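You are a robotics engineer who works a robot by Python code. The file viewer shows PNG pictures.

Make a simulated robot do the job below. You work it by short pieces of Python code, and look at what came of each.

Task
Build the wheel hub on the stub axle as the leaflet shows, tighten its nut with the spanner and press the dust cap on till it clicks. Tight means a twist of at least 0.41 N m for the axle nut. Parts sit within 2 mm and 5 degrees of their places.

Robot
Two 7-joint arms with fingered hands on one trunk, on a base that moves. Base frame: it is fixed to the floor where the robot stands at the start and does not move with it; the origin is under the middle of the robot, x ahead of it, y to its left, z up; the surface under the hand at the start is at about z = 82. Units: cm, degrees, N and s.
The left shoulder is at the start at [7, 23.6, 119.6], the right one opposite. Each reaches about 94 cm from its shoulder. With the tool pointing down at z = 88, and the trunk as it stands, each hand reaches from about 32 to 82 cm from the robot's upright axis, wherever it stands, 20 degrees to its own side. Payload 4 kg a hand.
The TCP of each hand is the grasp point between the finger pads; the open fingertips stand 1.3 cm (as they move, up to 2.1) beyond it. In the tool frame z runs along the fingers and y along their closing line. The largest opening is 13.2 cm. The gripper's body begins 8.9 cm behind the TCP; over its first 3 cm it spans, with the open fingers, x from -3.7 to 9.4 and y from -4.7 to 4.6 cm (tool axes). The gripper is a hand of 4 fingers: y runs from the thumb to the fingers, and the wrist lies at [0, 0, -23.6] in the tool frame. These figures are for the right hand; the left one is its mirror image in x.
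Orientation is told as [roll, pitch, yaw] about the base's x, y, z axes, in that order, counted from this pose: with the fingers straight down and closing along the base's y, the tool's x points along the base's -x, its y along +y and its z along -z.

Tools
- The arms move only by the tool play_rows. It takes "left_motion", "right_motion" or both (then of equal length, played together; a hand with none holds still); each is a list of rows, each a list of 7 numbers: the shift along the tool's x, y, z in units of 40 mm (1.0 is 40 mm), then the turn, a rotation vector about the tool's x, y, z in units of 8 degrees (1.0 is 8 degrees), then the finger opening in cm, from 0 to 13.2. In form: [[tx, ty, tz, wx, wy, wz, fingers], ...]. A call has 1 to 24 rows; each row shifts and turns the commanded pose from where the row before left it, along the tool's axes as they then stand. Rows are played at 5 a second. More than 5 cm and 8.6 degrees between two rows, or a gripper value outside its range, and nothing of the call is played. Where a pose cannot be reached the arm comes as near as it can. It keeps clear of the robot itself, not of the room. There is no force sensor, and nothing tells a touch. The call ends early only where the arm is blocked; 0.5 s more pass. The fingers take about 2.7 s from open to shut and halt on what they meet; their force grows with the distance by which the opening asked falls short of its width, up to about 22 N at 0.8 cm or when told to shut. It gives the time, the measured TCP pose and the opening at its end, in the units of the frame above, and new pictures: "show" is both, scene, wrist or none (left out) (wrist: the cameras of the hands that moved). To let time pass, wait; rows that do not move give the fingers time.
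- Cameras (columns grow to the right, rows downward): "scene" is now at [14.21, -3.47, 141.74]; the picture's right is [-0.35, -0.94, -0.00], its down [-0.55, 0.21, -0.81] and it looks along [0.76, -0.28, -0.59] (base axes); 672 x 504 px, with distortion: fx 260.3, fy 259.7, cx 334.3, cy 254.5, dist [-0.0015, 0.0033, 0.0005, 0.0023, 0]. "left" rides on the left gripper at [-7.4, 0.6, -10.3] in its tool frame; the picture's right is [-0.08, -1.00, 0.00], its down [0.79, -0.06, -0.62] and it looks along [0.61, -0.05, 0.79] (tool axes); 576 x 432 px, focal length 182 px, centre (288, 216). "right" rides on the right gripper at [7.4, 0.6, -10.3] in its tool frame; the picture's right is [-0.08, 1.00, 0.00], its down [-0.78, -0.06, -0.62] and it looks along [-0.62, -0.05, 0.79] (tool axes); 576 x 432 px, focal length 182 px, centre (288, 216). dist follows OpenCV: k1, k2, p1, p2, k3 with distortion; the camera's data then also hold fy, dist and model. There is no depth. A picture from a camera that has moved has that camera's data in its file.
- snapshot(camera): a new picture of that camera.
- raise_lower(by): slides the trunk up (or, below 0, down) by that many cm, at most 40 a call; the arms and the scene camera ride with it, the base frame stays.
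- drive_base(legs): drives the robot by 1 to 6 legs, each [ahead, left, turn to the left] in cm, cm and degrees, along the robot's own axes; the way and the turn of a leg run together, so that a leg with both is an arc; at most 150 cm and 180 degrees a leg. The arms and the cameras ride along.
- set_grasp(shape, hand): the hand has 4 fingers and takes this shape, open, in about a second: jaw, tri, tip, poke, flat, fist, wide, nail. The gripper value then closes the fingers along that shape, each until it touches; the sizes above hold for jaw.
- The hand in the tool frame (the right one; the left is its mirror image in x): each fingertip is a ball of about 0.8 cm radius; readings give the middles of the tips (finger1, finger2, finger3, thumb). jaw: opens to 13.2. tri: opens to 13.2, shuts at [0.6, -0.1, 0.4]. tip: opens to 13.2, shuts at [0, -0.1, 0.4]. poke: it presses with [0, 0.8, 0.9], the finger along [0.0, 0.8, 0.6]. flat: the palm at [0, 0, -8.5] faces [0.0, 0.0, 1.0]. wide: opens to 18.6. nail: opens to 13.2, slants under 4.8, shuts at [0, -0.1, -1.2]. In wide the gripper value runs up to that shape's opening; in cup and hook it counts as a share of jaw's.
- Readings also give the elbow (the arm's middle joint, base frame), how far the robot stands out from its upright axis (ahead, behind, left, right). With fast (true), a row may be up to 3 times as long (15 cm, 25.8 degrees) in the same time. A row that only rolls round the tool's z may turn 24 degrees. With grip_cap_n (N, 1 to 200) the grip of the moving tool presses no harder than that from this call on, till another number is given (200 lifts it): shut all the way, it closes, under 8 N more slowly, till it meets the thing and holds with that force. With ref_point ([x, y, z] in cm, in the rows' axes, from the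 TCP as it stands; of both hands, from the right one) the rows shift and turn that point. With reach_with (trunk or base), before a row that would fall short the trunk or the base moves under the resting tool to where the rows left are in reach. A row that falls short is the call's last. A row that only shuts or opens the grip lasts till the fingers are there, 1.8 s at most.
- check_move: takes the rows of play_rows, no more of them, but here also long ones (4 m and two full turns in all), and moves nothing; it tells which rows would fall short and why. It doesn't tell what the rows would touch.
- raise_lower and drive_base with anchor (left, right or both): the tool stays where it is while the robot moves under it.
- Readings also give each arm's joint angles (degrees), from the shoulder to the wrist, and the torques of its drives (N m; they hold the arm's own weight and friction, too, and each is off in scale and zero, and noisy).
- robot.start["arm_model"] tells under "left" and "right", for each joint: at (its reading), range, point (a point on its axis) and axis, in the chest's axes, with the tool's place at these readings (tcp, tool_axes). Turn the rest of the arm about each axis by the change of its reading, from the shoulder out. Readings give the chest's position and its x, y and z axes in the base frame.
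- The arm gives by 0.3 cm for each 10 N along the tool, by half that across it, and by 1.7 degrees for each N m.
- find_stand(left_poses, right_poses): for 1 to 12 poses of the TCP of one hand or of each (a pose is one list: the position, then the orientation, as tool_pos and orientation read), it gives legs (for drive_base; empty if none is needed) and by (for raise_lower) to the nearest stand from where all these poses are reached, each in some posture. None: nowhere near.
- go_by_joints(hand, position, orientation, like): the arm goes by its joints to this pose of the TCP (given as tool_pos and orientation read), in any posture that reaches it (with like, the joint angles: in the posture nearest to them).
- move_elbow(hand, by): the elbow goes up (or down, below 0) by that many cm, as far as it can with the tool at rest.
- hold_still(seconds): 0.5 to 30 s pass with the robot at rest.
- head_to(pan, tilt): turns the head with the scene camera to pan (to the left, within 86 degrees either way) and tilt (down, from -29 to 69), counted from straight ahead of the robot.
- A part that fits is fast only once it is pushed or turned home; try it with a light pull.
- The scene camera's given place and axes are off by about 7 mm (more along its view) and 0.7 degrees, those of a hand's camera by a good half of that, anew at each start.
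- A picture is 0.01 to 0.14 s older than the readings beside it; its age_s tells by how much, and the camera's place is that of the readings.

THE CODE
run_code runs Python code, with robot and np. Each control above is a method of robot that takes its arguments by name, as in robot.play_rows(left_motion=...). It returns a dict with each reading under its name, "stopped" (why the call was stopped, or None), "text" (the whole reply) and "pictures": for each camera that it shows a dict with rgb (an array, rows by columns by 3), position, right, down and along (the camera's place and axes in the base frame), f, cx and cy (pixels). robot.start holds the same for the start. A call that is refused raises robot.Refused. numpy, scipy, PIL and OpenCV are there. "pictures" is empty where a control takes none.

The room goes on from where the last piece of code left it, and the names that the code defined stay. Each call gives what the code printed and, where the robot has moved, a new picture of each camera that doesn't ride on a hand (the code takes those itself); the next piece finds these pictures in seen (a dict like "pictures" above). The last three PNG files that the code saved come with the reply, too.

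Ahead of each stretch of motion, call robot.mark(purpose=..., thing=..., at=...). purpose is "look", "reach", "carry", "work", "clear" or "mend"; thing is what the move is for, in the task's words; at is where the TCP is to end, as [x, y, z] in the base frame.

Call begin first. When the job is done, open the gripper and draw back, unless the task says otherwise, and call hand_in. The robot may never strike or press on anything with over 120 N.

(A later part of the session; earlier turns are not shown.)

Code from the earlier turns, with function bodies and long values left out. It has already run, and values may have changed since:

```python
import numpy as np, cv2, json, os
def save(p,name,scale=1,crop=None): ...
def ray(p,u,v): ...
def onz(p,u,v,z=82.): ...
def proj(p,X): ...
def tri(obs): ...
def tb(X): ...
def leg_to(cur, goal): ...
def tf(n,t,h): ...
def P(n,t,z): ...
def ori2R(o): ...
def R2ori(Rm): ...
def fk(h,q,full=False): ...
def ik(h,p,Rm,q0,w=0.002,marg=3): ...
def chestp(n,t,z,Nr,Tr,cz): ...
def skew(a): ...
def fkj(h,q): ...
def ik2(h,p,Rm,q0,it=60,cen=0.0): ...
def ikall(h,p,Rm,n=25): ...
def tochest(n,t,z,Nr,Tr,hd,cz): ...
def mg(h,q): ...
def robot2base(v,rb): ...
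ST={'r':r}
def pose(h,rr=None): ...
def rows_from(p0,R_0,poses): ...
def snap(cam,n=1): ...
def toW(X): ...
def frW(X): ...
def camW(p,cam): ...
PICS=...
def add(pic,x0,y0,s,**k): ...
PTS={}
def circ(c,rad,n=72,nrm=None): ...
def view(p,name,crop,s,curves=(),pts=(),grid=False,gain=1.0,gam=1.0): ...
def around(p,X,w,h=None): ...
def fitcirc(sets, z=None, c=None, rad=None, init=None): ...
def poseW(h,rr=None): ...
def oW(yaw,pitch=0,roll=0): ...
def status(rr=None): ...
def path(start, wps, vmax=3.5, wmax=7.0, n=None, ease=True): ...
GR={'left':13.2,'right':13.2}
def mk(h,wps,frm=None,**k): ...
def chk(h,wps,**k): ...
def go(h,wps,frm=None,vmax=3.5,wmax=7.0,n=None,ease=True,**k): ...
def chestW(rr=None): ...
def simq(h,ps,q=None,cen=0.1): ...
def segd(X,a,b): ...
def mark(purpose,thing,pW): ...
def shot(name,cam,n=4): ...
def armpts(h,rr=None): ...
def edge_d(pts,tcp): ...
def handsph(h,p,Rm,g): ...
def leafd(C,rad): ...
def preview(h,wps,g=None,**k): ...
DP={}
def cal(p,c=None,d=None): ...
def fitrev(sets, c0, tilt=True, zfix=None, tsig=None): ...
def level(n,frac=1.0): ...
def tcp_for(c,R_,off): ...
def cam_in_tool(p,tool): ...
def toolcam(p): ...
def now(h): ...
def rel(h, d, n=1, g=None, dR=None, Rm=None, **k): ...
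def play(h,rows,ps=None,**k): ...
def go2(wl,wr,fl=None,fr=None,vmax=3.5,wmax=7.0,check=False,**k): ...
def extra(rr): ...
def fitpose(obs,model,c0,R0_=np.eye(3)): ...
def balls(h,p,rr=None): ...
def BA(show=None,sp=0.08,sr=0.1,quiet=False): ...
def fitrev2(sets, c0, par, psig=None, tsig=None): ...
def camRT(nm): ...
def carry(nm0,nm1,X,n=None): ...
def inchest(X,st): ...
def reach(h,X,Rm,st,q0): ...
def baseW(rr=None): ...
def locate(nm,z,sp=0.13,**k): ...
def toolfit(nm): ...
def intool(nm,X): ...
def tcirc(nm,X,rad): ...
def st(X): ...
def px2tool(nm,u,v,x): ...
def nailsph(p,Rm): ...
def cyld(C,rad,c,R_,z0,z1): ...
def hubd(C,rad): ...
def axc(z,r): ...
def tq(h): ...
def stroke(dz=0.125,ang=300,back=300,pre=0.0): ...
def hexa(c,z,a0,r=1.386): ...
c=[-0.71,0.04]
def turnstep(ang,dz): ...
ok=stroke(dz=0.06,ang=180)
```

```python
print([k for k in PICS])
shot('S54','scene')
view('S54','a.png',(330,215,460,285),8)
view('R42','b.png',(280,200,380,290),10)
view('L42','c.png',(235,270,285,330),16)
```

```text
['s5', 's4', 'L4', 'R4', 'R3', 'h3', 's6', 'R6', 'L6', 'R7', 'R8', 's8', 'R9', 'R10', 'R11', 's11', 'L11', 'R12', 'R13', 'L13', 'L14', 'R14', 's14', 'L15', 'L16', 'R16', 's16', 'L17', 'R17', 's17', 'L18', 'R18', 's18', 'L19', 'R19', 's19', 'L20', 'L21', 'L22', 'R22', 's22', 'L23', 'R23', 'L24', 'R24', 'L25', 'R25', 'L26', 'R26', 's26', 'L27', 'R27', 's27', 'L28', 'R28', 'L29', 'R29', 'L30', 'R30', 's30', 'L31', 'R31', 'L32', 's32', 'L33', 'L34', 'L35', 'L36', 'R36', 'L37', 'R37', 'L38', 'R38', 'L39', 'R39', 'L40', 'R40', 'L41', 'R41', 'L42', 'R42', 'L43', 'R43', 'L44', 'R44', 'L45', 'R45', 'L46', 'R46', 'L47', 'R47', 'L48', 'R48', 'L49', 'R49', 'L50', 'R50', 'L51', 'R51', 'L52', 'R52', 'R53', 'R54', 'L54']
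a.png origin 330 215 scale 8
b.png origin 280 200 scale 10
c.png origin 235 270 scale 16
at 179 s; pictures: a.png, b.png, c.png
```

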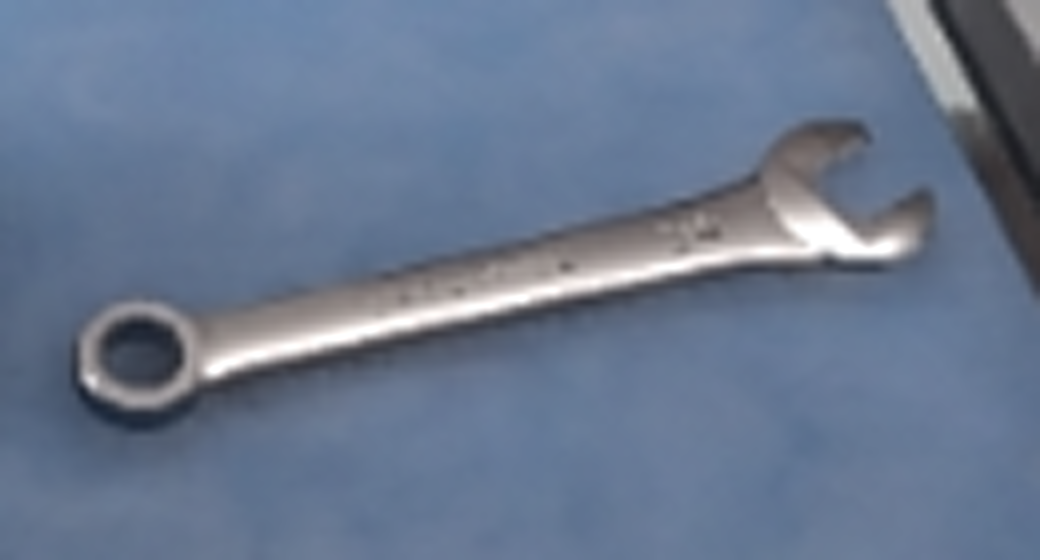

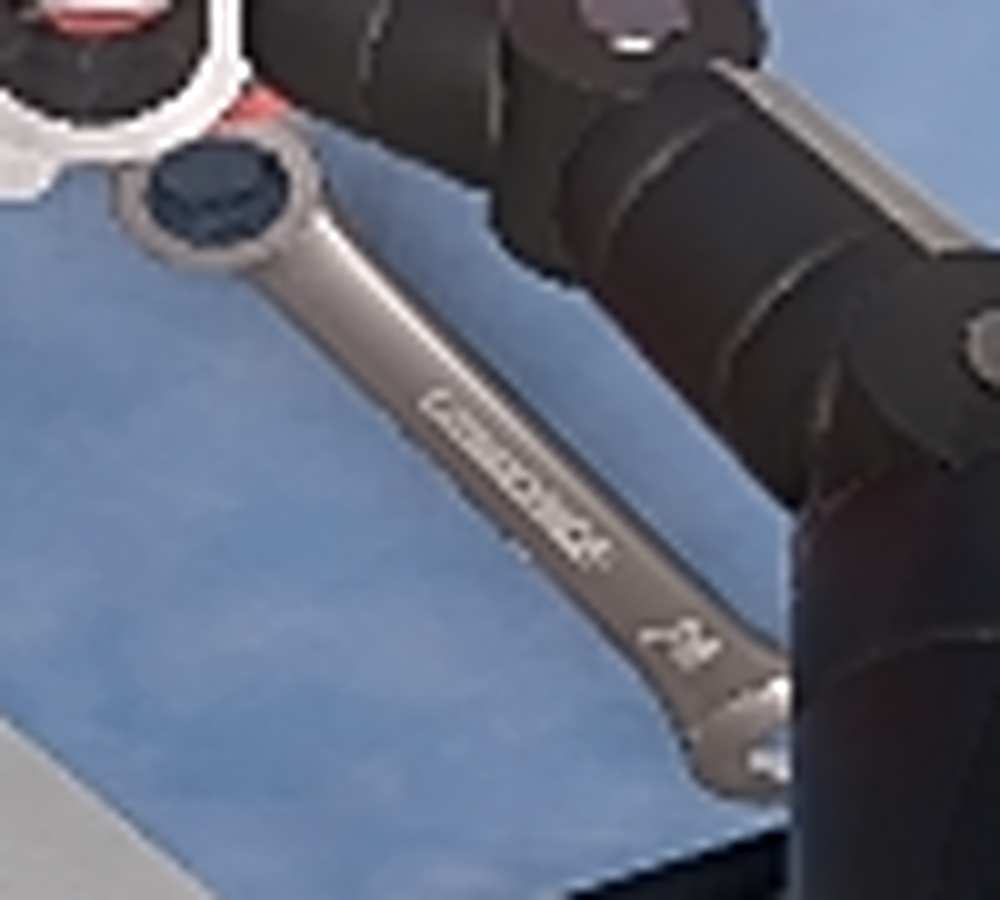

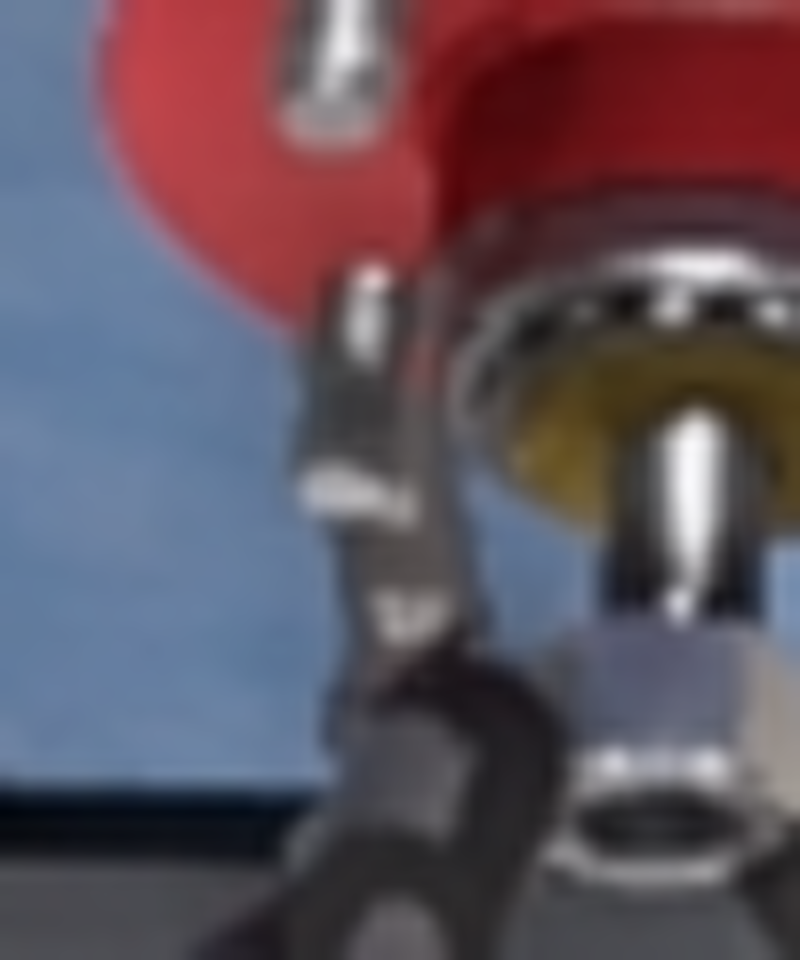

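```python
cR=cal(PICS['R42']);cS=cal(PICS['S54'])
for nm,(U,V) in dict(e1=(250,275),e2=(335,205),e3=(625,645),e4=(720,600),ring=(218,190),t24=(680,645)).items(): print(nm,np.round(onz(cR,280+U/10,200+V/10,82.85),2))
for nm,(U,V) in dict(ring=(138,352),t24=(690,232),mid=(470,280),jaw1=(868,135),jaw2=(925,190),throat=(835,200)).items(): print('S',nm,np.round(onz(cS,330+U/8,215+V/8,83.1),2))
pr,Rr=poseW('right')
wr=[(pr+[0,0,3.6],Rr,3.6),(np.array([-2.5,-10,100.]),oW(10),5),(np.array([-5.4,-25,90.]),oW(96),6)]
preview('right',wr,6)
```

```text
e1 [ -7.43 -15.31  82.85]
e2 [ -5.19 -14.69  82.85]
e3 [ -6.14 -30.24  82.85]
e4 [ -3.66 -29.92  82.85]
ring [ -6.83 -13.14  82.85]
t24 [ -5.07 -30.96  82.85]
S ring [ -6.49 -12.75  83.1 ]
S t24 [ -5.26 -30.75  83.1 ]
S mid [ -5.76 -23.44  83.1 ]
S jaw1 [ -2.64 -37.7   83.1 ]
S jaw2 [ -5.04 -38.64  83.1 ]
S throat [ -4.9  -35.69  83.1 ]
[-0.58 -0.38 98.36] [ 119.    4. -111.   90.  -71.   29.  146.] err 0.0 leaflet hand 16.1 arm 35.6
[ -0.58  -0.38 100.29] [ 122.    3. -112.   90.  -71.   32.  145.] err 0.0 leaflet hand 17.1 arm 36.8
[ -0.62  -0.57 100.29] [ 123.    4. -113.   91.  -70.   32.  139.] err 0.0 leaflet hand 17.3 arm 36.8
[ -0.71  -1.02 100.28] [ 124.    4. -114.   92.  -68.   33.  133.] err 0.0 leaflet hand 17.6 arm 36.9
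[ -0.85  -1.7  100.26] [ 124.    5. -114.   93.  -67.   33.  127.] err 0.0 leaflet hand 17.8 arm 36.9
[ -1.02  -2.55 100.24] [ 125.    6. -115.   95.  -67.   33.  121.] err 0.0 leaflet hand 18.1 arm 36.9
[ -1.22  -3.55 100.22] [ 125.    8. -116.   97.  -66.   32.  115.] err 0.0 leaflet hand 18.4 arm 36.9
[ -1.44  -4.65 100.19] [ 126.   10. -116.   99.  -65.   32.  108.] err 0.0 leaflet hand 18.7 arm 36.9
[ -1.67  -5.81 100.16] [ 126.   11. -117.  100.  -65.   32.  102.] err 0.0 leaflet hand 19.1 arm 36.9
[ -1.91  -7.   100.12] [ 127.   13. -117.  102.  -65.   31.   95.] err 0.0 leaflet hand 19.5 arm 36.9
[ -2.14  -8.16 100.08] [ 127.   15. -117.  104.  -65.   31.   88.] err 0.0 leaflet hand 19.9 arm 36.9
[ -2.36  -9.27 100.03] [ 127.   17. -118.  105.  -65.   30.   81.] err 0.0 leaflet hand 20.4 arm 36.9
[ -2.56 -10.29  99.98] [ 128.   19. -118.  107.  -66.   30.   74.] err 0.0 leaflet hand 20.3 arm 36.9
[ -2.75 -11.29  99.81] [ 128.   20. -118.  108.  -66.   29.   67.] err 0.0 leaflet hand 20.0 arm 36.8
[ -2.95 -12.31  99.51] [ 128.   22. -118.  109.  -66.   28.   60.] err 0.0 leaflet hand 19.5 arm 36.6
[ -3.16 -13.36  99.09] [ 127.   23. -119.  110.  -66.   27.   53.] err 0.0 leaflet hand 18.9 arm 36.4
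[ -3.36 -14.42  98.55] [ 127.   25. -119.  112.  -67.   26.   46.] err 0.0 leaflet hand 18.3 arm 36.1
[ -3.57 -15.51  97.9 ] [ 126.   27. -119.  113.  -67.   25.   39.] err 0.0 leaflet hand 17.7 arm 35.7
[ -3.79 -16.61  97.15] [ 126.   29. -120.  114.  -67.   24.   32.] err 0.0 leaflet hand 17.0 arm 35.2
[ -4.01 -17.73  96.32] [ 125.   31. -120.  115.  -68.   22.   24.] err 0.0 leaflet hand 16.4 arm 34.7
[ -4.23 -18.88  95.42] [ 124.   33. -120.  116.  -68.   20.   17.] err 0.0 leaflet hand 15.8 arm 34.2
[ -4.45 -20.04  94.45] [ 122.   34. -120.  117.  -68.   19.    9.] err 0.0 leaflet hand 15.2 arm 33.6
[ -4.68 -21.22  93.42] [ 121.   37. -121.  118.  -69.   17.    2.] err 0.0 leaflet hand 14.7 arm 33.0
[ -4.91 -22.43  92.35] [ 120.   39. -121.  118.  -69.   15.   -6.] err 0.0 leaflet hand 14.2 arm 32.3
[ -5.14 -23.65  91.24] [ 118.   41. -121.  119.  -69.   13.  -14.] err 0.0 leaflet hand 13.7 arm 31.6
[ -5.32 -24.6   90.36] [ 117.   42. -121.  119.  -70.   11.  -21.] err 0.0 leaflet hand 13.4 arm 31.1
[ -5.4 -25.   90. ] [ 116.   43. -120.  119.  -70.   11.  -23.] err 0.0 leaflet hand 13.3 arm 30.9
at 179 s; pictures: none, as the robot has not moved
```

```python
mark('clear','axle nut',pr+[0,0,3.6])
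r=robot.play_rows(right_motion=[[0,0,0,0,0,0,3.6]]);ST['r']=r;GR['right']=3.6
pr,Rr=poseW('right')
wr=[(pr+[0,0,3.6],Rr,3.6),(np.array([-2.5,-10,100.]),oW(10),5),(np.array([-5.38,-25,89.]),oW(95.3),6)]
mark('reach','spanner',[-5.38,-25,89.])
r=go('right',wr,wmax=8.0)
status()
shot('L55','left'); shot('R55','right')
view('R55','b.png',(168,40,408,360),3)
view('L55','a.png',(250,275,310,335),16,gam=0.8)
```

```text
left [-0.85 20.04 98.97] [-0.4  0.  90.3] gap 3.74 q [132.3, 37.3, -129.1, 110.2, -68.3, 26.2, -23.2] elbow [-21.96  39.27 137.52]
right [ -5.16 -25.07  88.82] [ 0.3 -0.4 94.9] gap 5.86 q [118.6, 41.2, -126.2, 119.0, -65.3, 10.9, -21.3] elbow [-19.04 -47.65 131.11]
base [-51.93  -3.37] 0.2 chest z 119.44 t 187.1 stopped None
b.png origin 168 40 scale 3
a.png origin 250 275 scale 16
at 187 s; pictures: scene, b.png, a.png
```

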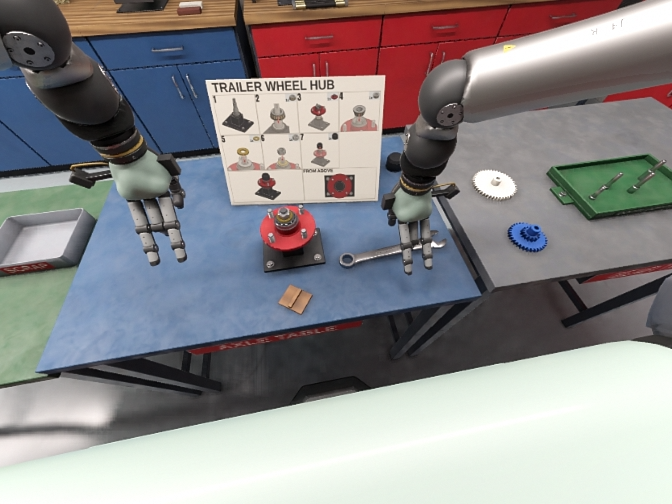

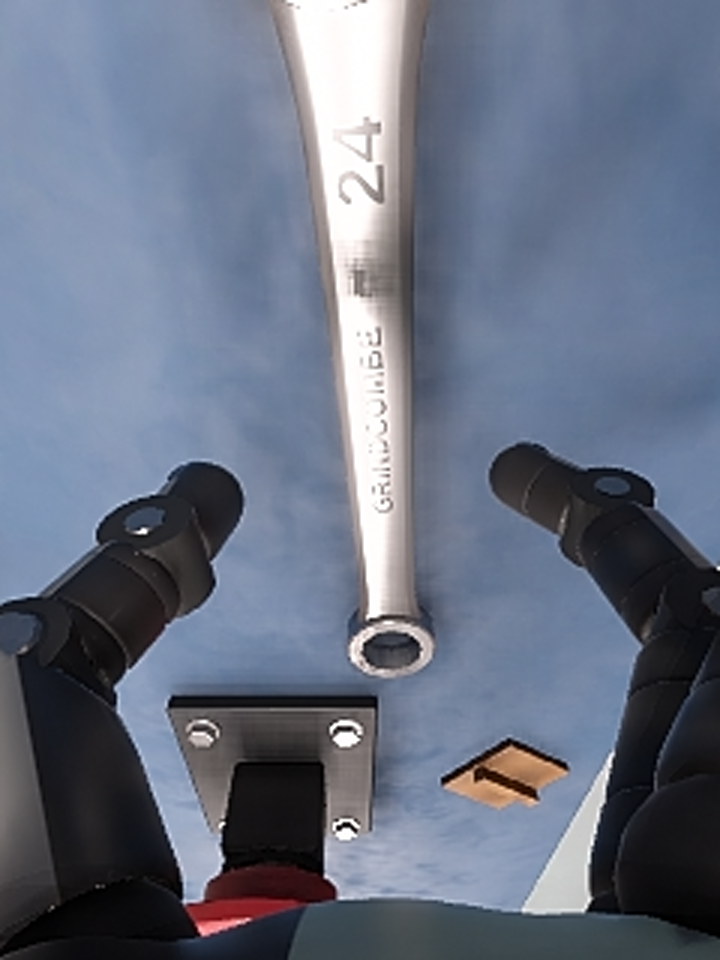

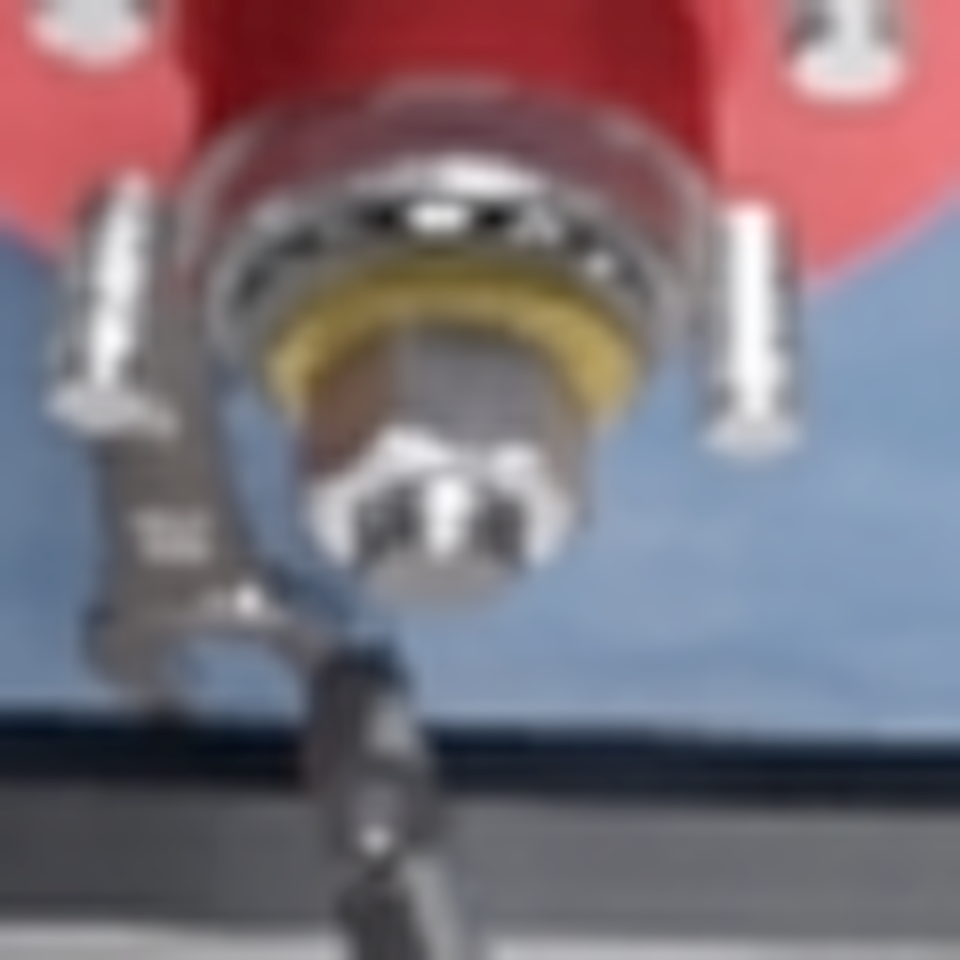

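```python
locate('R55',(168,40,3),pFR=(168,709),pNR=(377,708),wR=(510,741),wN=(569,769),wF=(441,784))
view('R55','a.png',(275,235,325,275),20,gam=0.8)
view('R55','b.png',(200,0,380,200),5)
view('R42','c.png',(315,232,365,282),18)
```

```text
R55 dp [-0.02 -0.02 -0.25 -0.1   0.13  0.2 ] res {'pFR': 0.7, 'pNR': 0.9, 'wR': 0.7, 'wN': 0.9, 'wF': 0.4}
a.png origin 275 235 scale 20
b.png origin 200 0 scale 5
c.png origin 315 232 scale 18
at 187 s; pictures: a.png, b.png, c.png
```

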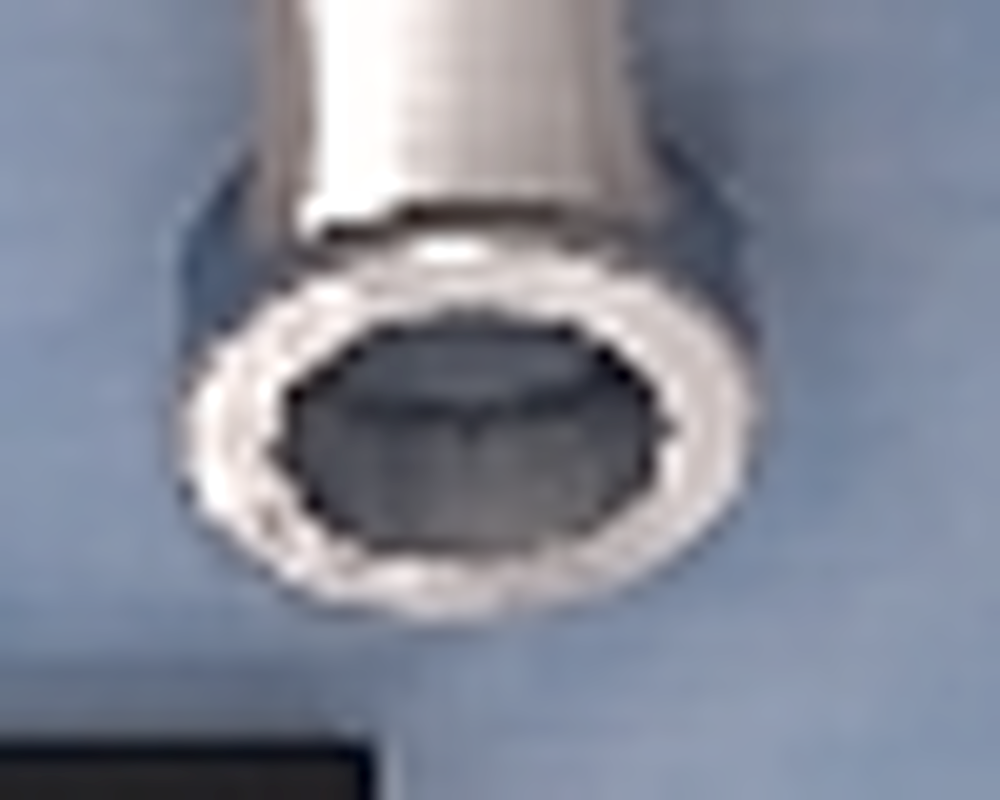

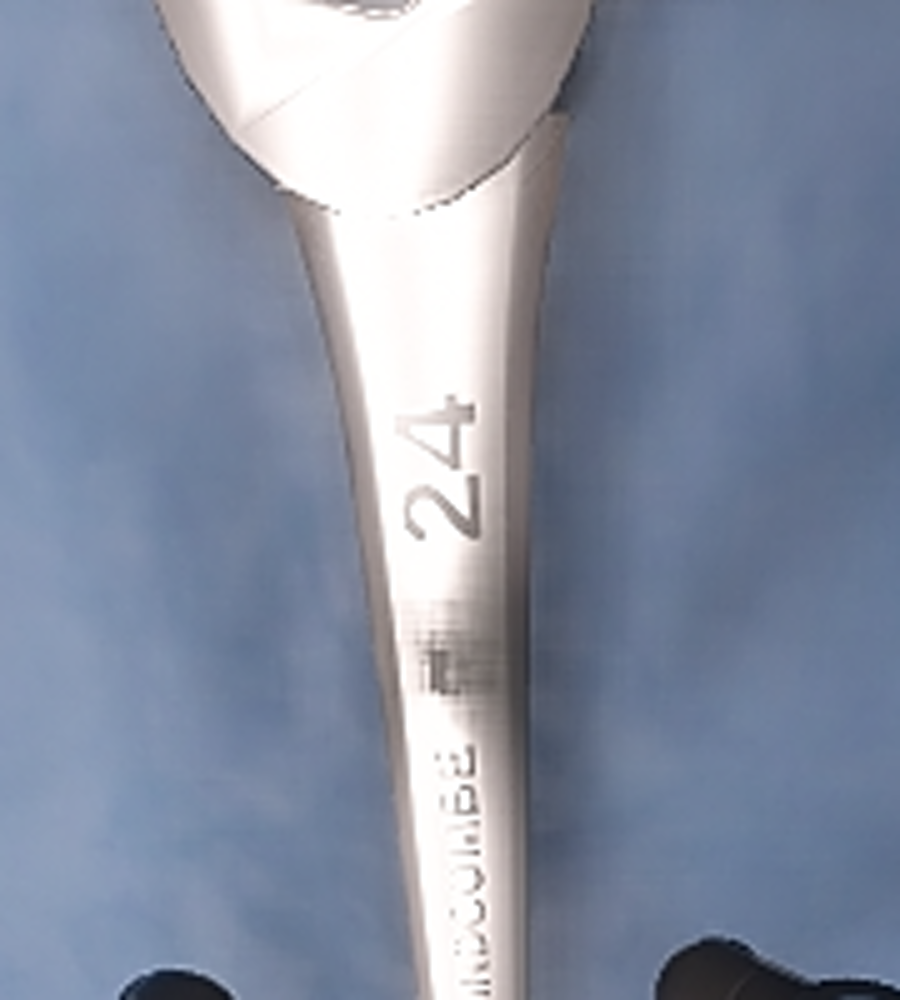

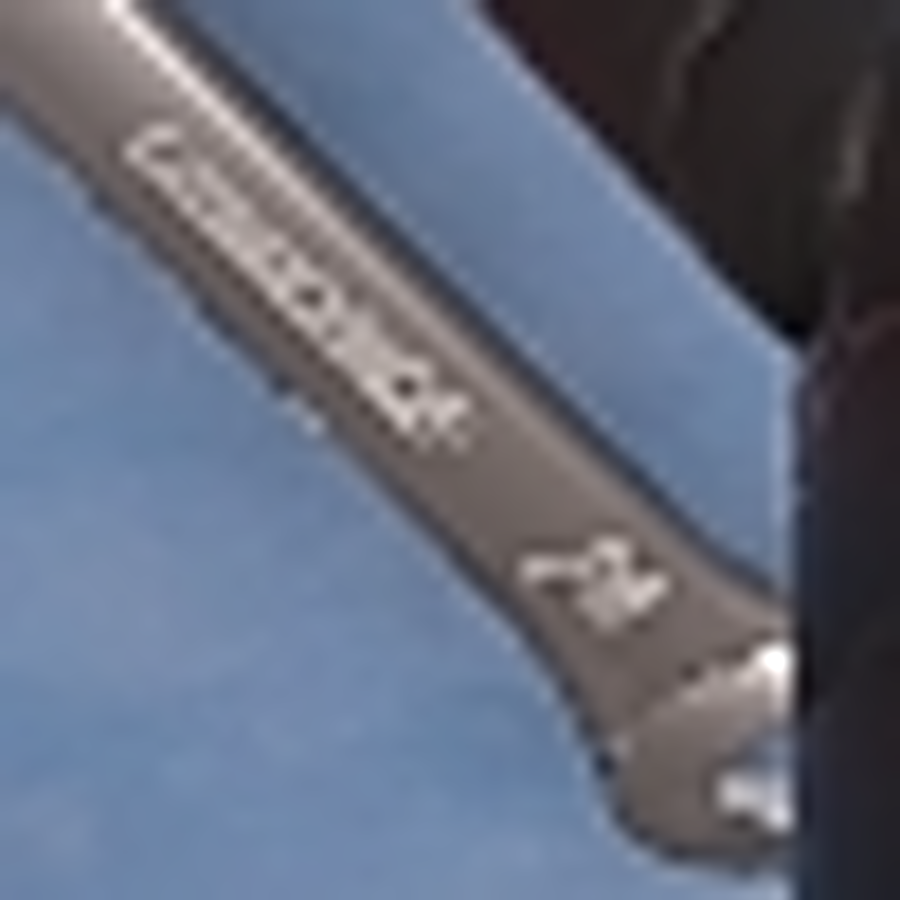

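```python
for d in [DP['R55'],np.zeros(6)]:
    c5=cal(PICS['R55'],d=d);c2=cal(PICS['R42'])
    print('24',tri([(c5,200+440/5,470/5),(c2,315+595/18,232+578/18)]))
    print('E',tri([(c5,200+457/5,748/5),(c2,315+450/18,232+428/18)]))
    print('G',tri([(c5,168+385/3,40+512/3),(c2,315+140/18,232+140/18)]))
    print('ring',tri([(c5,275+472/20,235+432/20),(c2,250+622/12,150+828/12)]))
view('R55','a.png',(210,250,370,330),6,pts=[PTS[k] for k in ['pFR','pNR','pNL','wR','wN','wF','wL','ring','bFR','bNR','bNL']],gam=0.8)
print(PICS['R55'].keys())
```

```text
24 (array([ -5.14, -31.1 ,  82.65]), [1.04786188304082, 0.346514432539356])
E (array([ -5.43, -26.96,  82.87]), [1.3648525778042637, 0.556648916105414])
G (array([ -6.17, -20.17,  82.98]), [0.5727642602661057, 0.31566308998770404])
ring (array([ -6.69, -12.71,  83.45]), [0.6463460315709203, 0.47691815667548276])
24 (array([ -5.11, -30.98,  82.74]), [0.9495139160053231, 0.3098321140890701])
E (array([ -5.4 , -26.9 ,  82.92]), [1.2355349809566512, 0.4974275169504836])
G (array([ -6.15, -20.18,  82.97]), [0.3898272218830526, 0.21219000377238453])
ring (array([ -6.69, -12.76,  83.38]), [0.44817232934893964, 0.326686703372336])
a.png origin 210 250 scale 6
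dict_keys(['position', 'right', 'down', 'along', 'f', 'cx', 'cy', 'age_s', 'rgb', 'cam', 'tool', 'name'])
at 187 s; pictures: a.png
```

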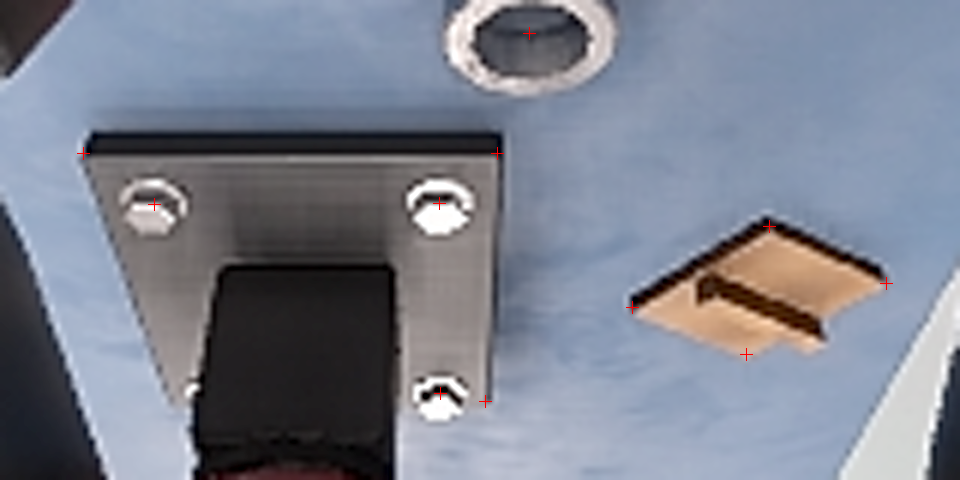

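```python
c5=cal(PICS['R55'])
for k,(U,V) in dict(pFR=(91,131),pNR=(501,131)).items():
    o,d=ray(c5,210+U/6,250+V/6); t=(PTS[k][1]-o[1])/d[1]; print(k,np.round(o+t*d,2))
for k,(U,V) in dict(l1=(352,470),r1=(531,470),l2=(385,700),r2=(528,700),l3=(418,990),r3=(529,990)).items():
    print(k,np.round(onz(c5,200+U/5,V/5,82.62),2))
for k,(U,V) in dict(l4=(252,100),r4=(645,100)).items(): print(k,np.round(onz(c5,275+U/20,235+V/20,82.7),2))
print(toolfit('R55'),ST['r']['right_fingertips'])
view('R55','a.png',(0,0,576,432),1.7)
```

```text
pFR [ 4.63 -7.36 82.13]
pNR [-6.27 -7.3  82.17]
l1 [ -3.87 -31.07  82.62]
r1 [ -6.62 -31.09  82.62]
l2 [ -4.27 -27.69  82.62]
r2 [ -6.8  -27.69  82.62]
l3 [ -4.8  -21.61  82.62]
r3 [ -7.23 -21.61  82.62]
l4 [ -5.27 -15.14  82.7 ]
r4 [ -7.85 -15.12  82.7 ]
(array([ -5.28, -25.09,  89.07]), array([[ 0.08, -1.  , -0.01],
       [-1.  , -0.08,  0.01],
       [-0.01,  0.01, -1.  ]])) [[2.29, 10.1, -1.05], [-0.03, 3.78, 0.49], [-2.27, 10.2, -1.17], [0.03, -3.85, 0.4]]
a.png origin 0 0 scale 1.7
at 187 s; pictures: a.png
```

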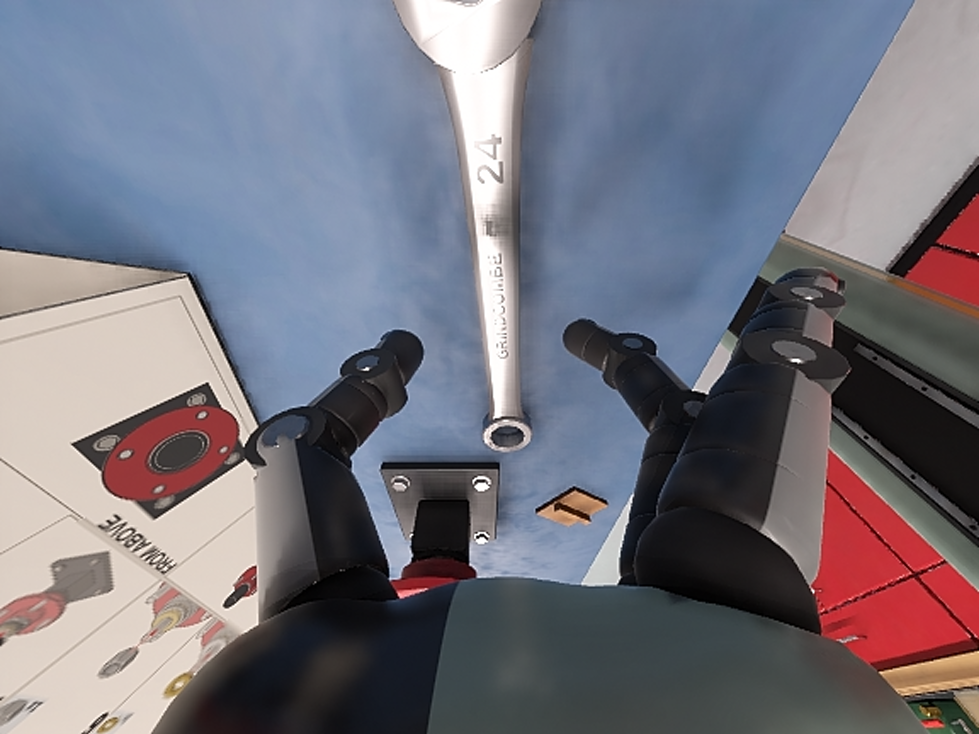

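```python
mark('reach','spanner',[-5.70,-25.5,83.6])
r=robot.set_grasp(shape='jaw',hand='right');ST['r']=r;GR['right']=13.2
pf,Rf=toolfit('R55')
p,R=poseW('right');print(p,pf)
tgt=np.array([-5.70,-25.5,83.75])
d=tgt-pf
dR=oW(94.7)@Rf.T
rows=rows_from(pf,Rf,[(pf+d*s,Rotation.from_rotvec(Rotation.from_matrix(dR).as_rotvec()*s).as_matrix()@Rf,g) for s,g in zip([0.1,0.22,0.36,0.5,0.64,0.76,0.87,0.95,1,1],[11.5,10,8.5,7.2,6,5,4.4,4.2,4.2,4.2])]) if 'Rotation' in globals() else None
if rows is None:
    from scipy.spatial.transform import Rotation
    rows=rows_from(pf,Rf,[(pf+d*s,Rotation.from_rotvec(Rotation.from_matrix(dR).as_rotvec()*s).as_matrix()@Rf,g) for s,g in zip([0.1,0.22,0.36,0.5,0.64,0.76,0.87,0.95,1,1],[11.5,10,8.5,7.2,6,5,4.4,4.2,4.2,4.2])])
r=play('right',rows,grip_cap_n=200);GR['right']=4.2
status();print(r['right_fingertips'],tq('right'))
shot('R56','right')
view('R56','a.png',(200,100,400,330),4,gam=0.8)
```

```text
[ -5.16 -25.07  88.8 ] [ -5.28 -25.09  89.07]
left [-0.85 20.05 98.95] [-0.4  0.  90.3] gap 3.74 q [132.5, 37.3, -129.0, 110.2, -68.5, 26.5, -23.3] elbow [-22.23  39.7  137.49]
right [ -5.73 -25.54  83.35] [-0.   0.2 94.9] gap 4.29 q [111.3, 41.3, -126.9, 117.8, -63.2, 3.7, -22.4] elbow [-17.81 -47.83 127.44]
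base [-51.93  -3.37] 0.2 chest z 119.21 t 190.6 stopped None
[[2.39, 2.81, 0.45], [-0.02, 2.77, 0.51], [-2.31, 2.79, 0.47], [0.04, -3.16, 0.36]] [15.39 -1.87  8.21 -0.81 -0.26  0.03  0.15]
a.png origin 200 100 scale 4
at 191 s; pictures: scene, a.png
```

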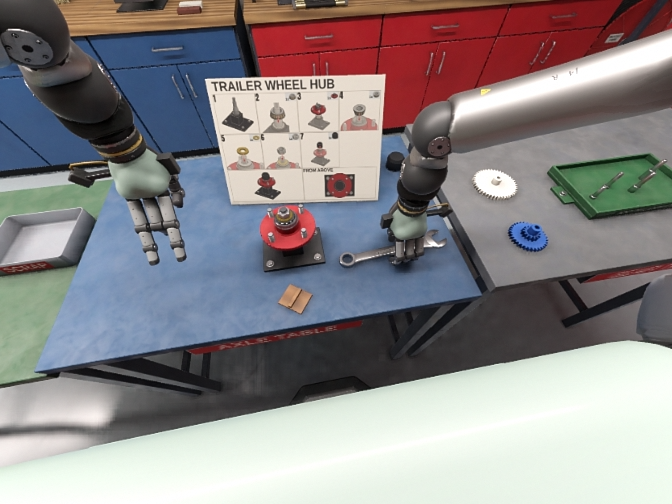

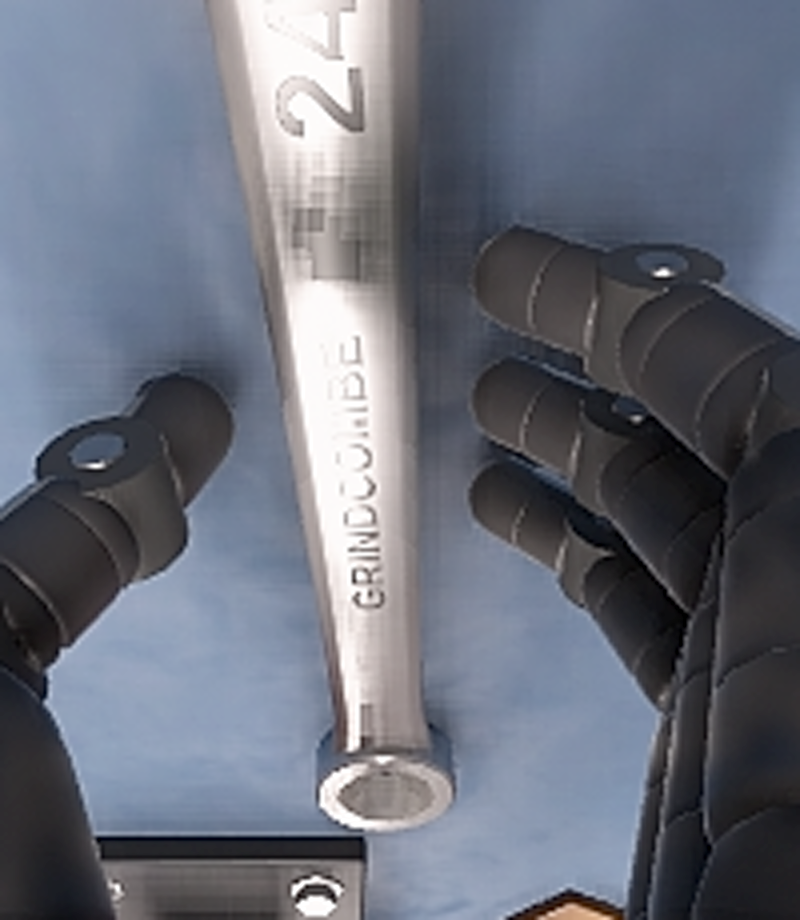

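```python
PTS['ring']=np.array([-6.71,-12.72,83.4])
PTS['t2']=onz(cal(PICS['R55']),200+477/5,541/5,82.9); PTS['tG']=onz(cal(PICS['R55']),168+385/3,40+512/3,82.92)
print(PTS['t2'],PTS['tG'])
locate('R56',(200,100,4),pNR=(365,859),ring=(386,795),t2=(364,132),tG=(369,608),wR=(570,897))
print(toolfit('R56'))
c6=cal(PICS['R56'])
print(tri([(cal(PICS['R55']),200+477/5,541/5),(c6,200+364/4,100+132/4)]))
```

```text
[ -5.81 -30.17  82.9 ] [ -6.23 -20.11  82.92]
R56 dp [ 0.02 -0.12 -0.11 -0.13  0.09  0.03] res {'pNR': 0.8, 'ring': 0.6, 't2': 0.2, 'tG': 1.4, 'wR': 1.3}
(array([ -5.78, -25.56,  83.57]), array([[ 0.09, -1.  , -0.  ],
       [-1.  , -0.09, -0.  ],
       [ 0.  ,  0.  , -1.  ]]))
(array([ -5.82, -30.16,  82.83]), [0.06443467289313036, 0.08895545898527403])
at 191 s; pictures: none, as the robot has not moved
```

```python
p,R=poseW('right')
mark('reach','spanner',p+[0,0,-0.12])
rows=rel('right',[0.04,0,-0.12],n=1,g=3.4)+[[0,0,0,0,0,0,0]]+[[0,0,0,0,0,0,0]]
r=play('right',rows);GR['right']=0
print(r['right_finger_gap'],r['right_fingertips'],tq('right'))
shot('R57','right')
view('R57','a.png',(200,100,400,330),4,gam=0.8)
if 1.5<r['right_finger_gap']<2.7:
    mark('carry','spanner',p+[0,0,1.5])
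    r=play('right',rel('right',[0,0,0.4],n=1)+rel('right',[0,0,1.2],n=2))
    status();print(r['right_finger_gap'],r['right_fingertips'],tq('right'))
    shot('R58','right')
    view('R58','b.png',(200,100,400,330),4,gam=0.8)
```

```text
2.14 [[2.27, 1.78, 0.46], [-0.07, 1.73, 0.5], [-2.29, 1.82, 0.53], [-0.01, -1.32, -0.04]] [13.18 -1.98  6.95 -2.72  0.42 -0.47  0.04]
a.png origin 200 100 scale 4
left [-0.85 20.05 98.99] [-0.5  0.  90.3] gap 3.74 q [132.6, 37.3, -129.0, 110.2, -68.5, 26.5, -23.3] elbow [-21.93  39.75 137.62]
right [ -5.66 -25.39  84.81] [ 0.   0.4 95. ] gap 1.36 q [112.9, 41.9, -126.0, 118.7, -64.6, 5.1, -22.0] elbow [-18.34 -47.97 128.27]
base [-51.92  -3.36] 0.2 chest z 119.24 t 193.2 stopped None
1.36 [[2.33, 1.32, 0.62], [0.08, 1.53, 0.53], [-2.35, 1.51, 0.51], [-0.03, -1.55, 0.29]] [15.56 -1.46  8.99 -1.98 -0.07 -0.05  0.02]
b.png origin 200 100 scale 4
at 193 s; pictures: scene, a.png, b.png
```

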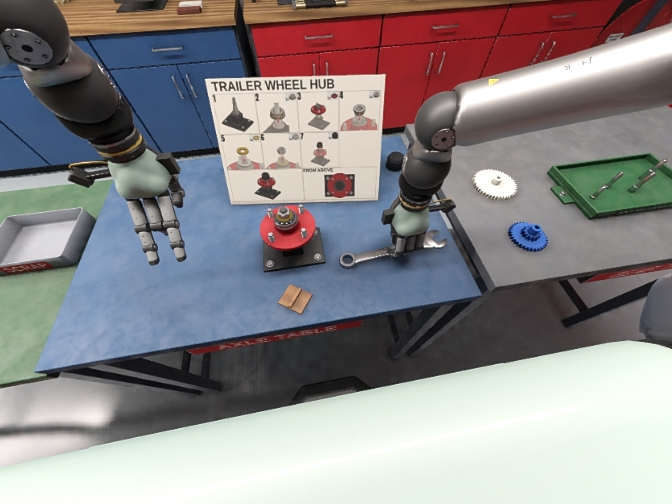

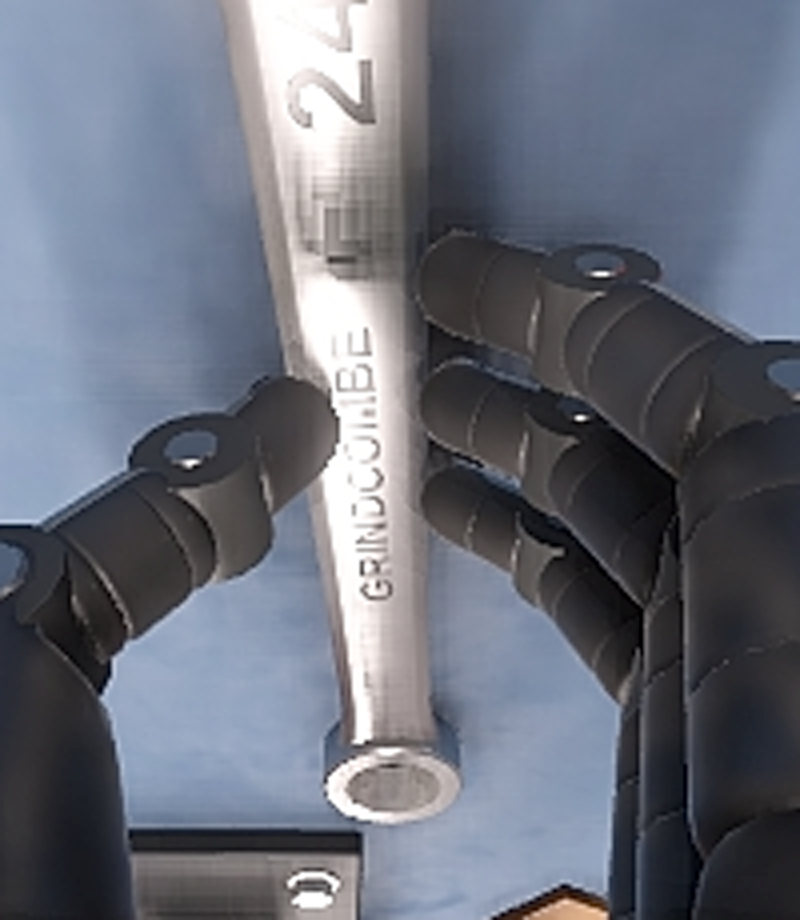

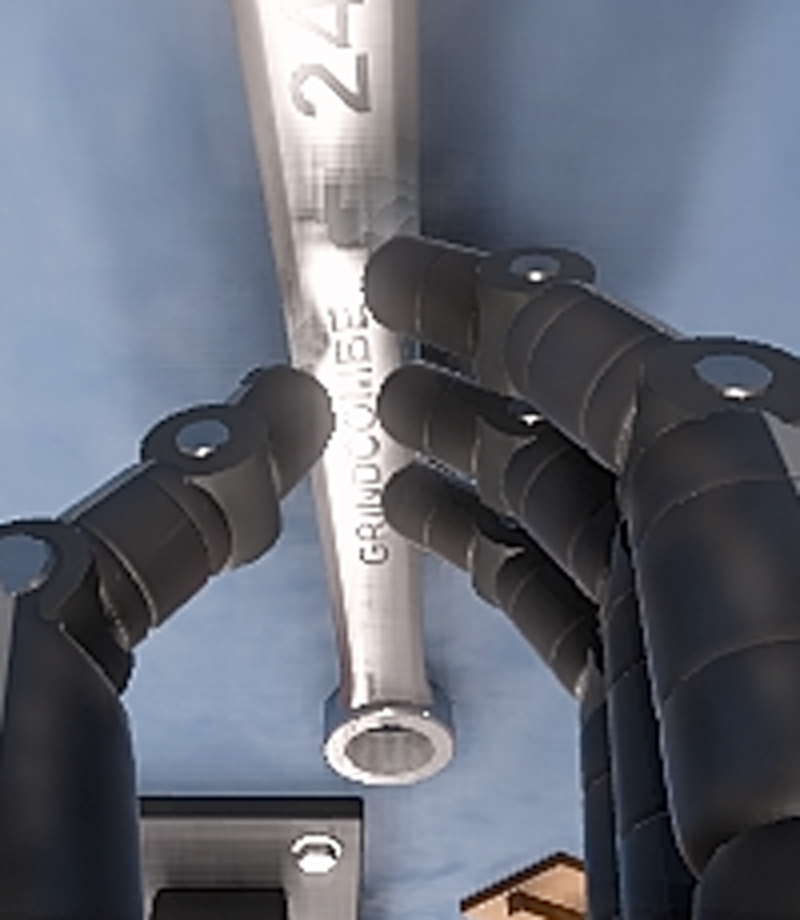

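```python
mark('mend','spanner',[-5.70,-25.5,83.4])
r=robot.set_grasp(shape='nail',hand='right');ST['r']=r;GR['right']=13.2
print(r['right_fingertips'])
rows=[[0,0,0,0,0,0,3.7]]+rel('right',[0,0,-1.4],n=3,g=3.7)
r=play('right',rows);GR['right']=3.7
status();print(r['right_fingertips'],tq('right'))
shot('R59','right')
view('R59','a.png',(200,100,400,330),4,gam=0.8)
```

```text
[[2.31, 9.18, -0.38], [-0.06, 7.21, 0.65], [-2.35, 9.89, -0.91], [-0.01, -6.74, 0.6]]
left [-0.85 20.04 98.97] [-0.4  0.  90.3] gap 3.74 q [132.6, 37.3, -129.0, 110.2, -68.5, 26.5, -23.3] elbow [-21.93  39.75 137.62]
right [ -5.79 -25.48  83.4 ] [ 0.   0.4 94.9] gap 3.73 q [111.1, 41.5, -126.4, 118.0, -63.6, 3.5, -22.3] elbow [-17.82 -47.85 127.5 ]
base [-51.93  -3.37] 0.2 chest z 119.25 t 197.9 stopped None
[[2.32, 10.34, -1.23], [-0.04, 2.67, -1.07], [-2.38, 10.37, -1.34], [0.02, -2.97, -1.21]] [16.04 -1.67  9.05 -1.43 -0.07 -0.02  0.06]
a.png origin 200 100 scale 4
at 198 s; pictures: scene, a.png
```

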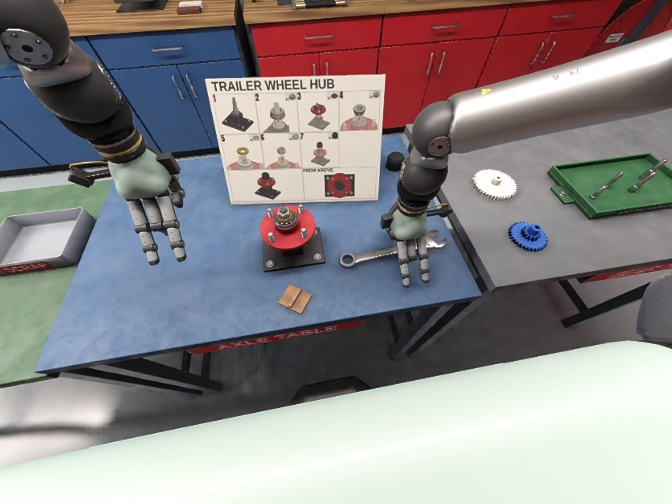

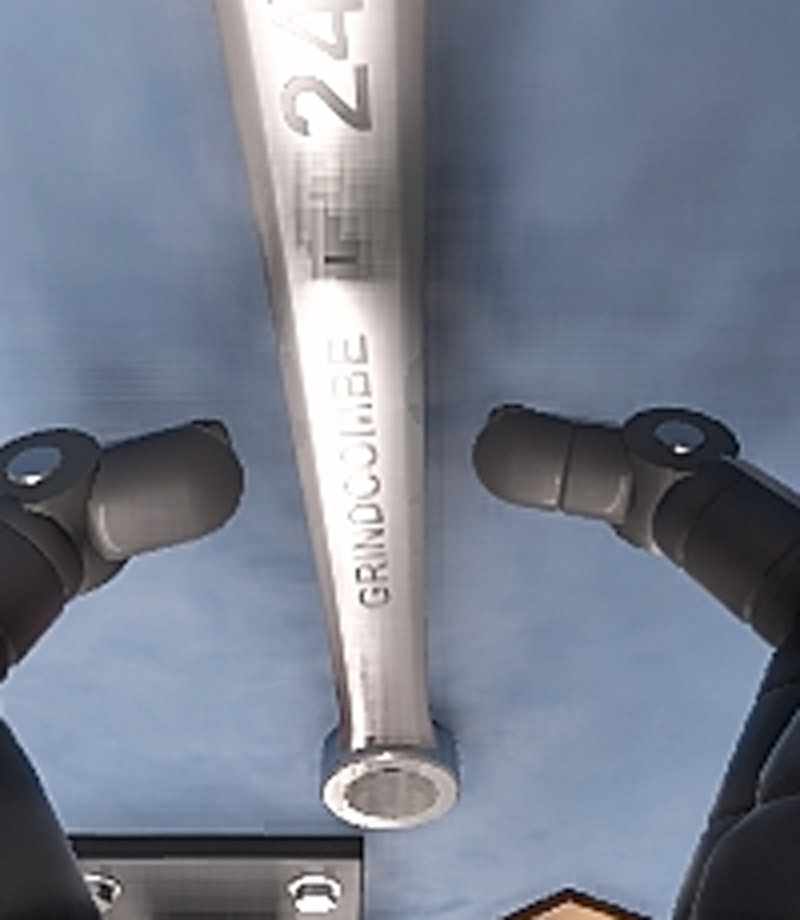

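```python
locate('R59',(200,100,4),pNR=(364,859),wR=(569,896))
c9=cal(PICS['R59']);pf,Rf=toolfit('R59');print(pf)
e=[onz(c9,200+U/4,100+V/4,82.62) for U,V in [(286,380),(426,380),(313,520),(426,520)]]
print([np.round(Rf.T@(x-pf),2) for x in e])
ym=np.mean([(Rf.T@(x-pf))[1] for x in e]);print(ym)
p,R=poseW('right')
d=Rf@np.array([0,np.clip(ym+0.05,-0.3,0.3),0]);d[2]=82.05-pf[2];print(d)
mark('reach','spanner',p+d)
r=play('right',rel('right',d*0.75,n=2,g=3.7)+rel('right',d*0.25,n=2,g=3.7))
status();print(r['right_fingertips'],tq('right'))
shot('R60','right')
view('R60','a.png',(220,150,360,260),7,gam=0.8)
```

```text
R59 dp [-0.07  0.02 -0.19 -0.08  0.04  0.05] res {'pNR': 0.8, 'wR': 1.0}
[ -5.75 -25.62  83.72]
[array([ 0.36, -1.28,  1.1 ]), array([0.15, 1.28, 1.1 ]), array([-3.12, -1.17,  1.08]), array([-3.32,  1.23,  1.08])]
0.015302770541449628
[-0.07 -0.01 -1.67]
left [-0.85 20.05 98.97] [-0.4  0.  90.3] gap 3.74 q [132.6, 37.3, -129.0, 110.2, -68.5, 26.5, -23.3] elbow [-21.93  39.75 137.62]
right [ -5.73 -25.41  81.85] [ 0.   0.4 94.9] gap 3.73 q [108.9, 41.2, -127.0, 117.1, -62.4, 1.7, -22.9] elbow [-17.59 -47.53 126.39]
base [-51.93  -3.37] 0.2 chest z 119.25 t 199.2 stopped None
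[[2.32, 10.34, -1.23], [-0.04, 2.67, -1.07], [-2.38, 10.37, -1.34], [0.02, -2.97, -1.21]] [15.77 -1.28  8.98 -0.69 -0.06 -0.04  0.03]
a.png origin 220 150 scale 7
at 199 s; pictures: scene, a.png
```

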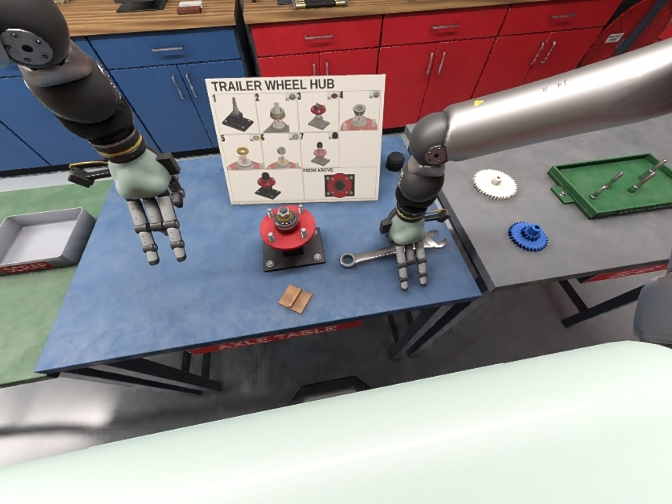

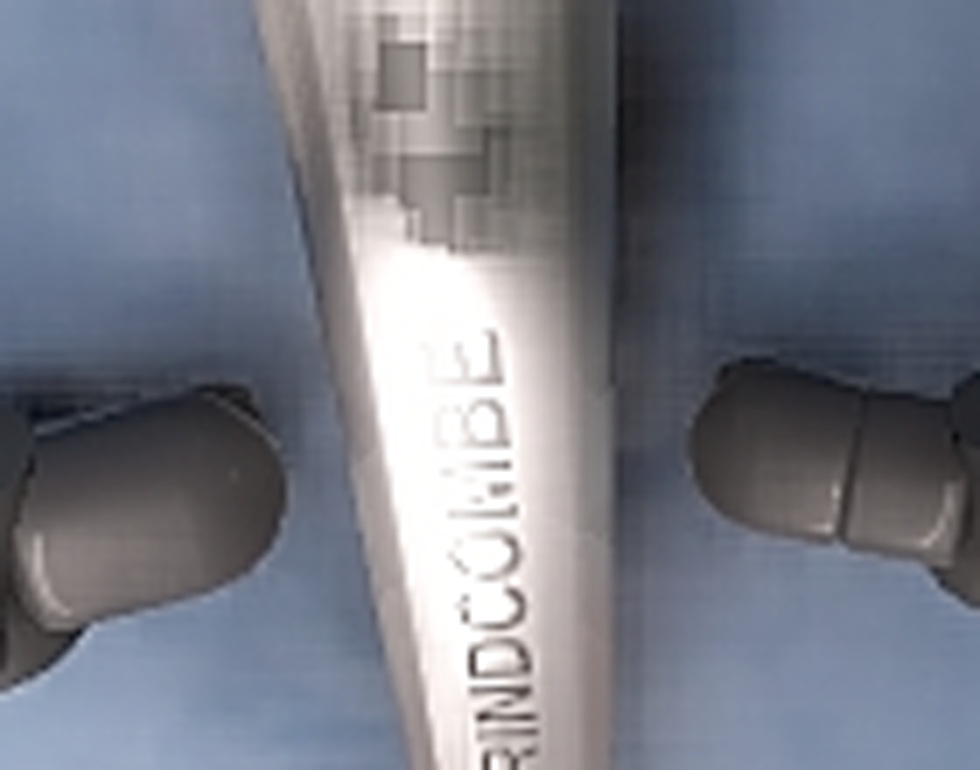

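```python
p,R=poseW('right')
mark('reach','spanner',p+[0,0,-0.2])
r=play('right',rel('right',[0,0,-0.2],n=1,g=3.7))
status();print(r['right_fingertips'],tq('right'))
shot('R61','right')
view('R61','a.png',(220,150,360,260),7,gam=0.8)
```

```text
left [-0.85 20.04 98.97] [-0.4  0.  90.3] gap 3.74 q [132.6, 37.3, -129.0, 110.2, -68.5, 26.5, -23.3] elbow [-21.93  39.75 137.62]
right [ -5.82 -25.33  81.8 ] [ 0.   0.4 94.9] gap 3.73 q [108.7, 41.0, -126.9, 117.0, -62.3, 1.5, -22.8] elbow [-17.66 -47.76 126.65]
base [-51.93  -3.37] 0.2 chest z 119.25 t 199.7 stopped None
[[2.32, 10.34, -1.23], [-0.04, 2.67, -1.07], [-2.38, 10.37, -1.34], [0.02, -2.97, -1.21]] [15.93 -1.69  9.21 -1.05 -0.16  0.    0.14]
a.png origin 220 150 scale 7
at 200 s; pictures: scene, a.png
```

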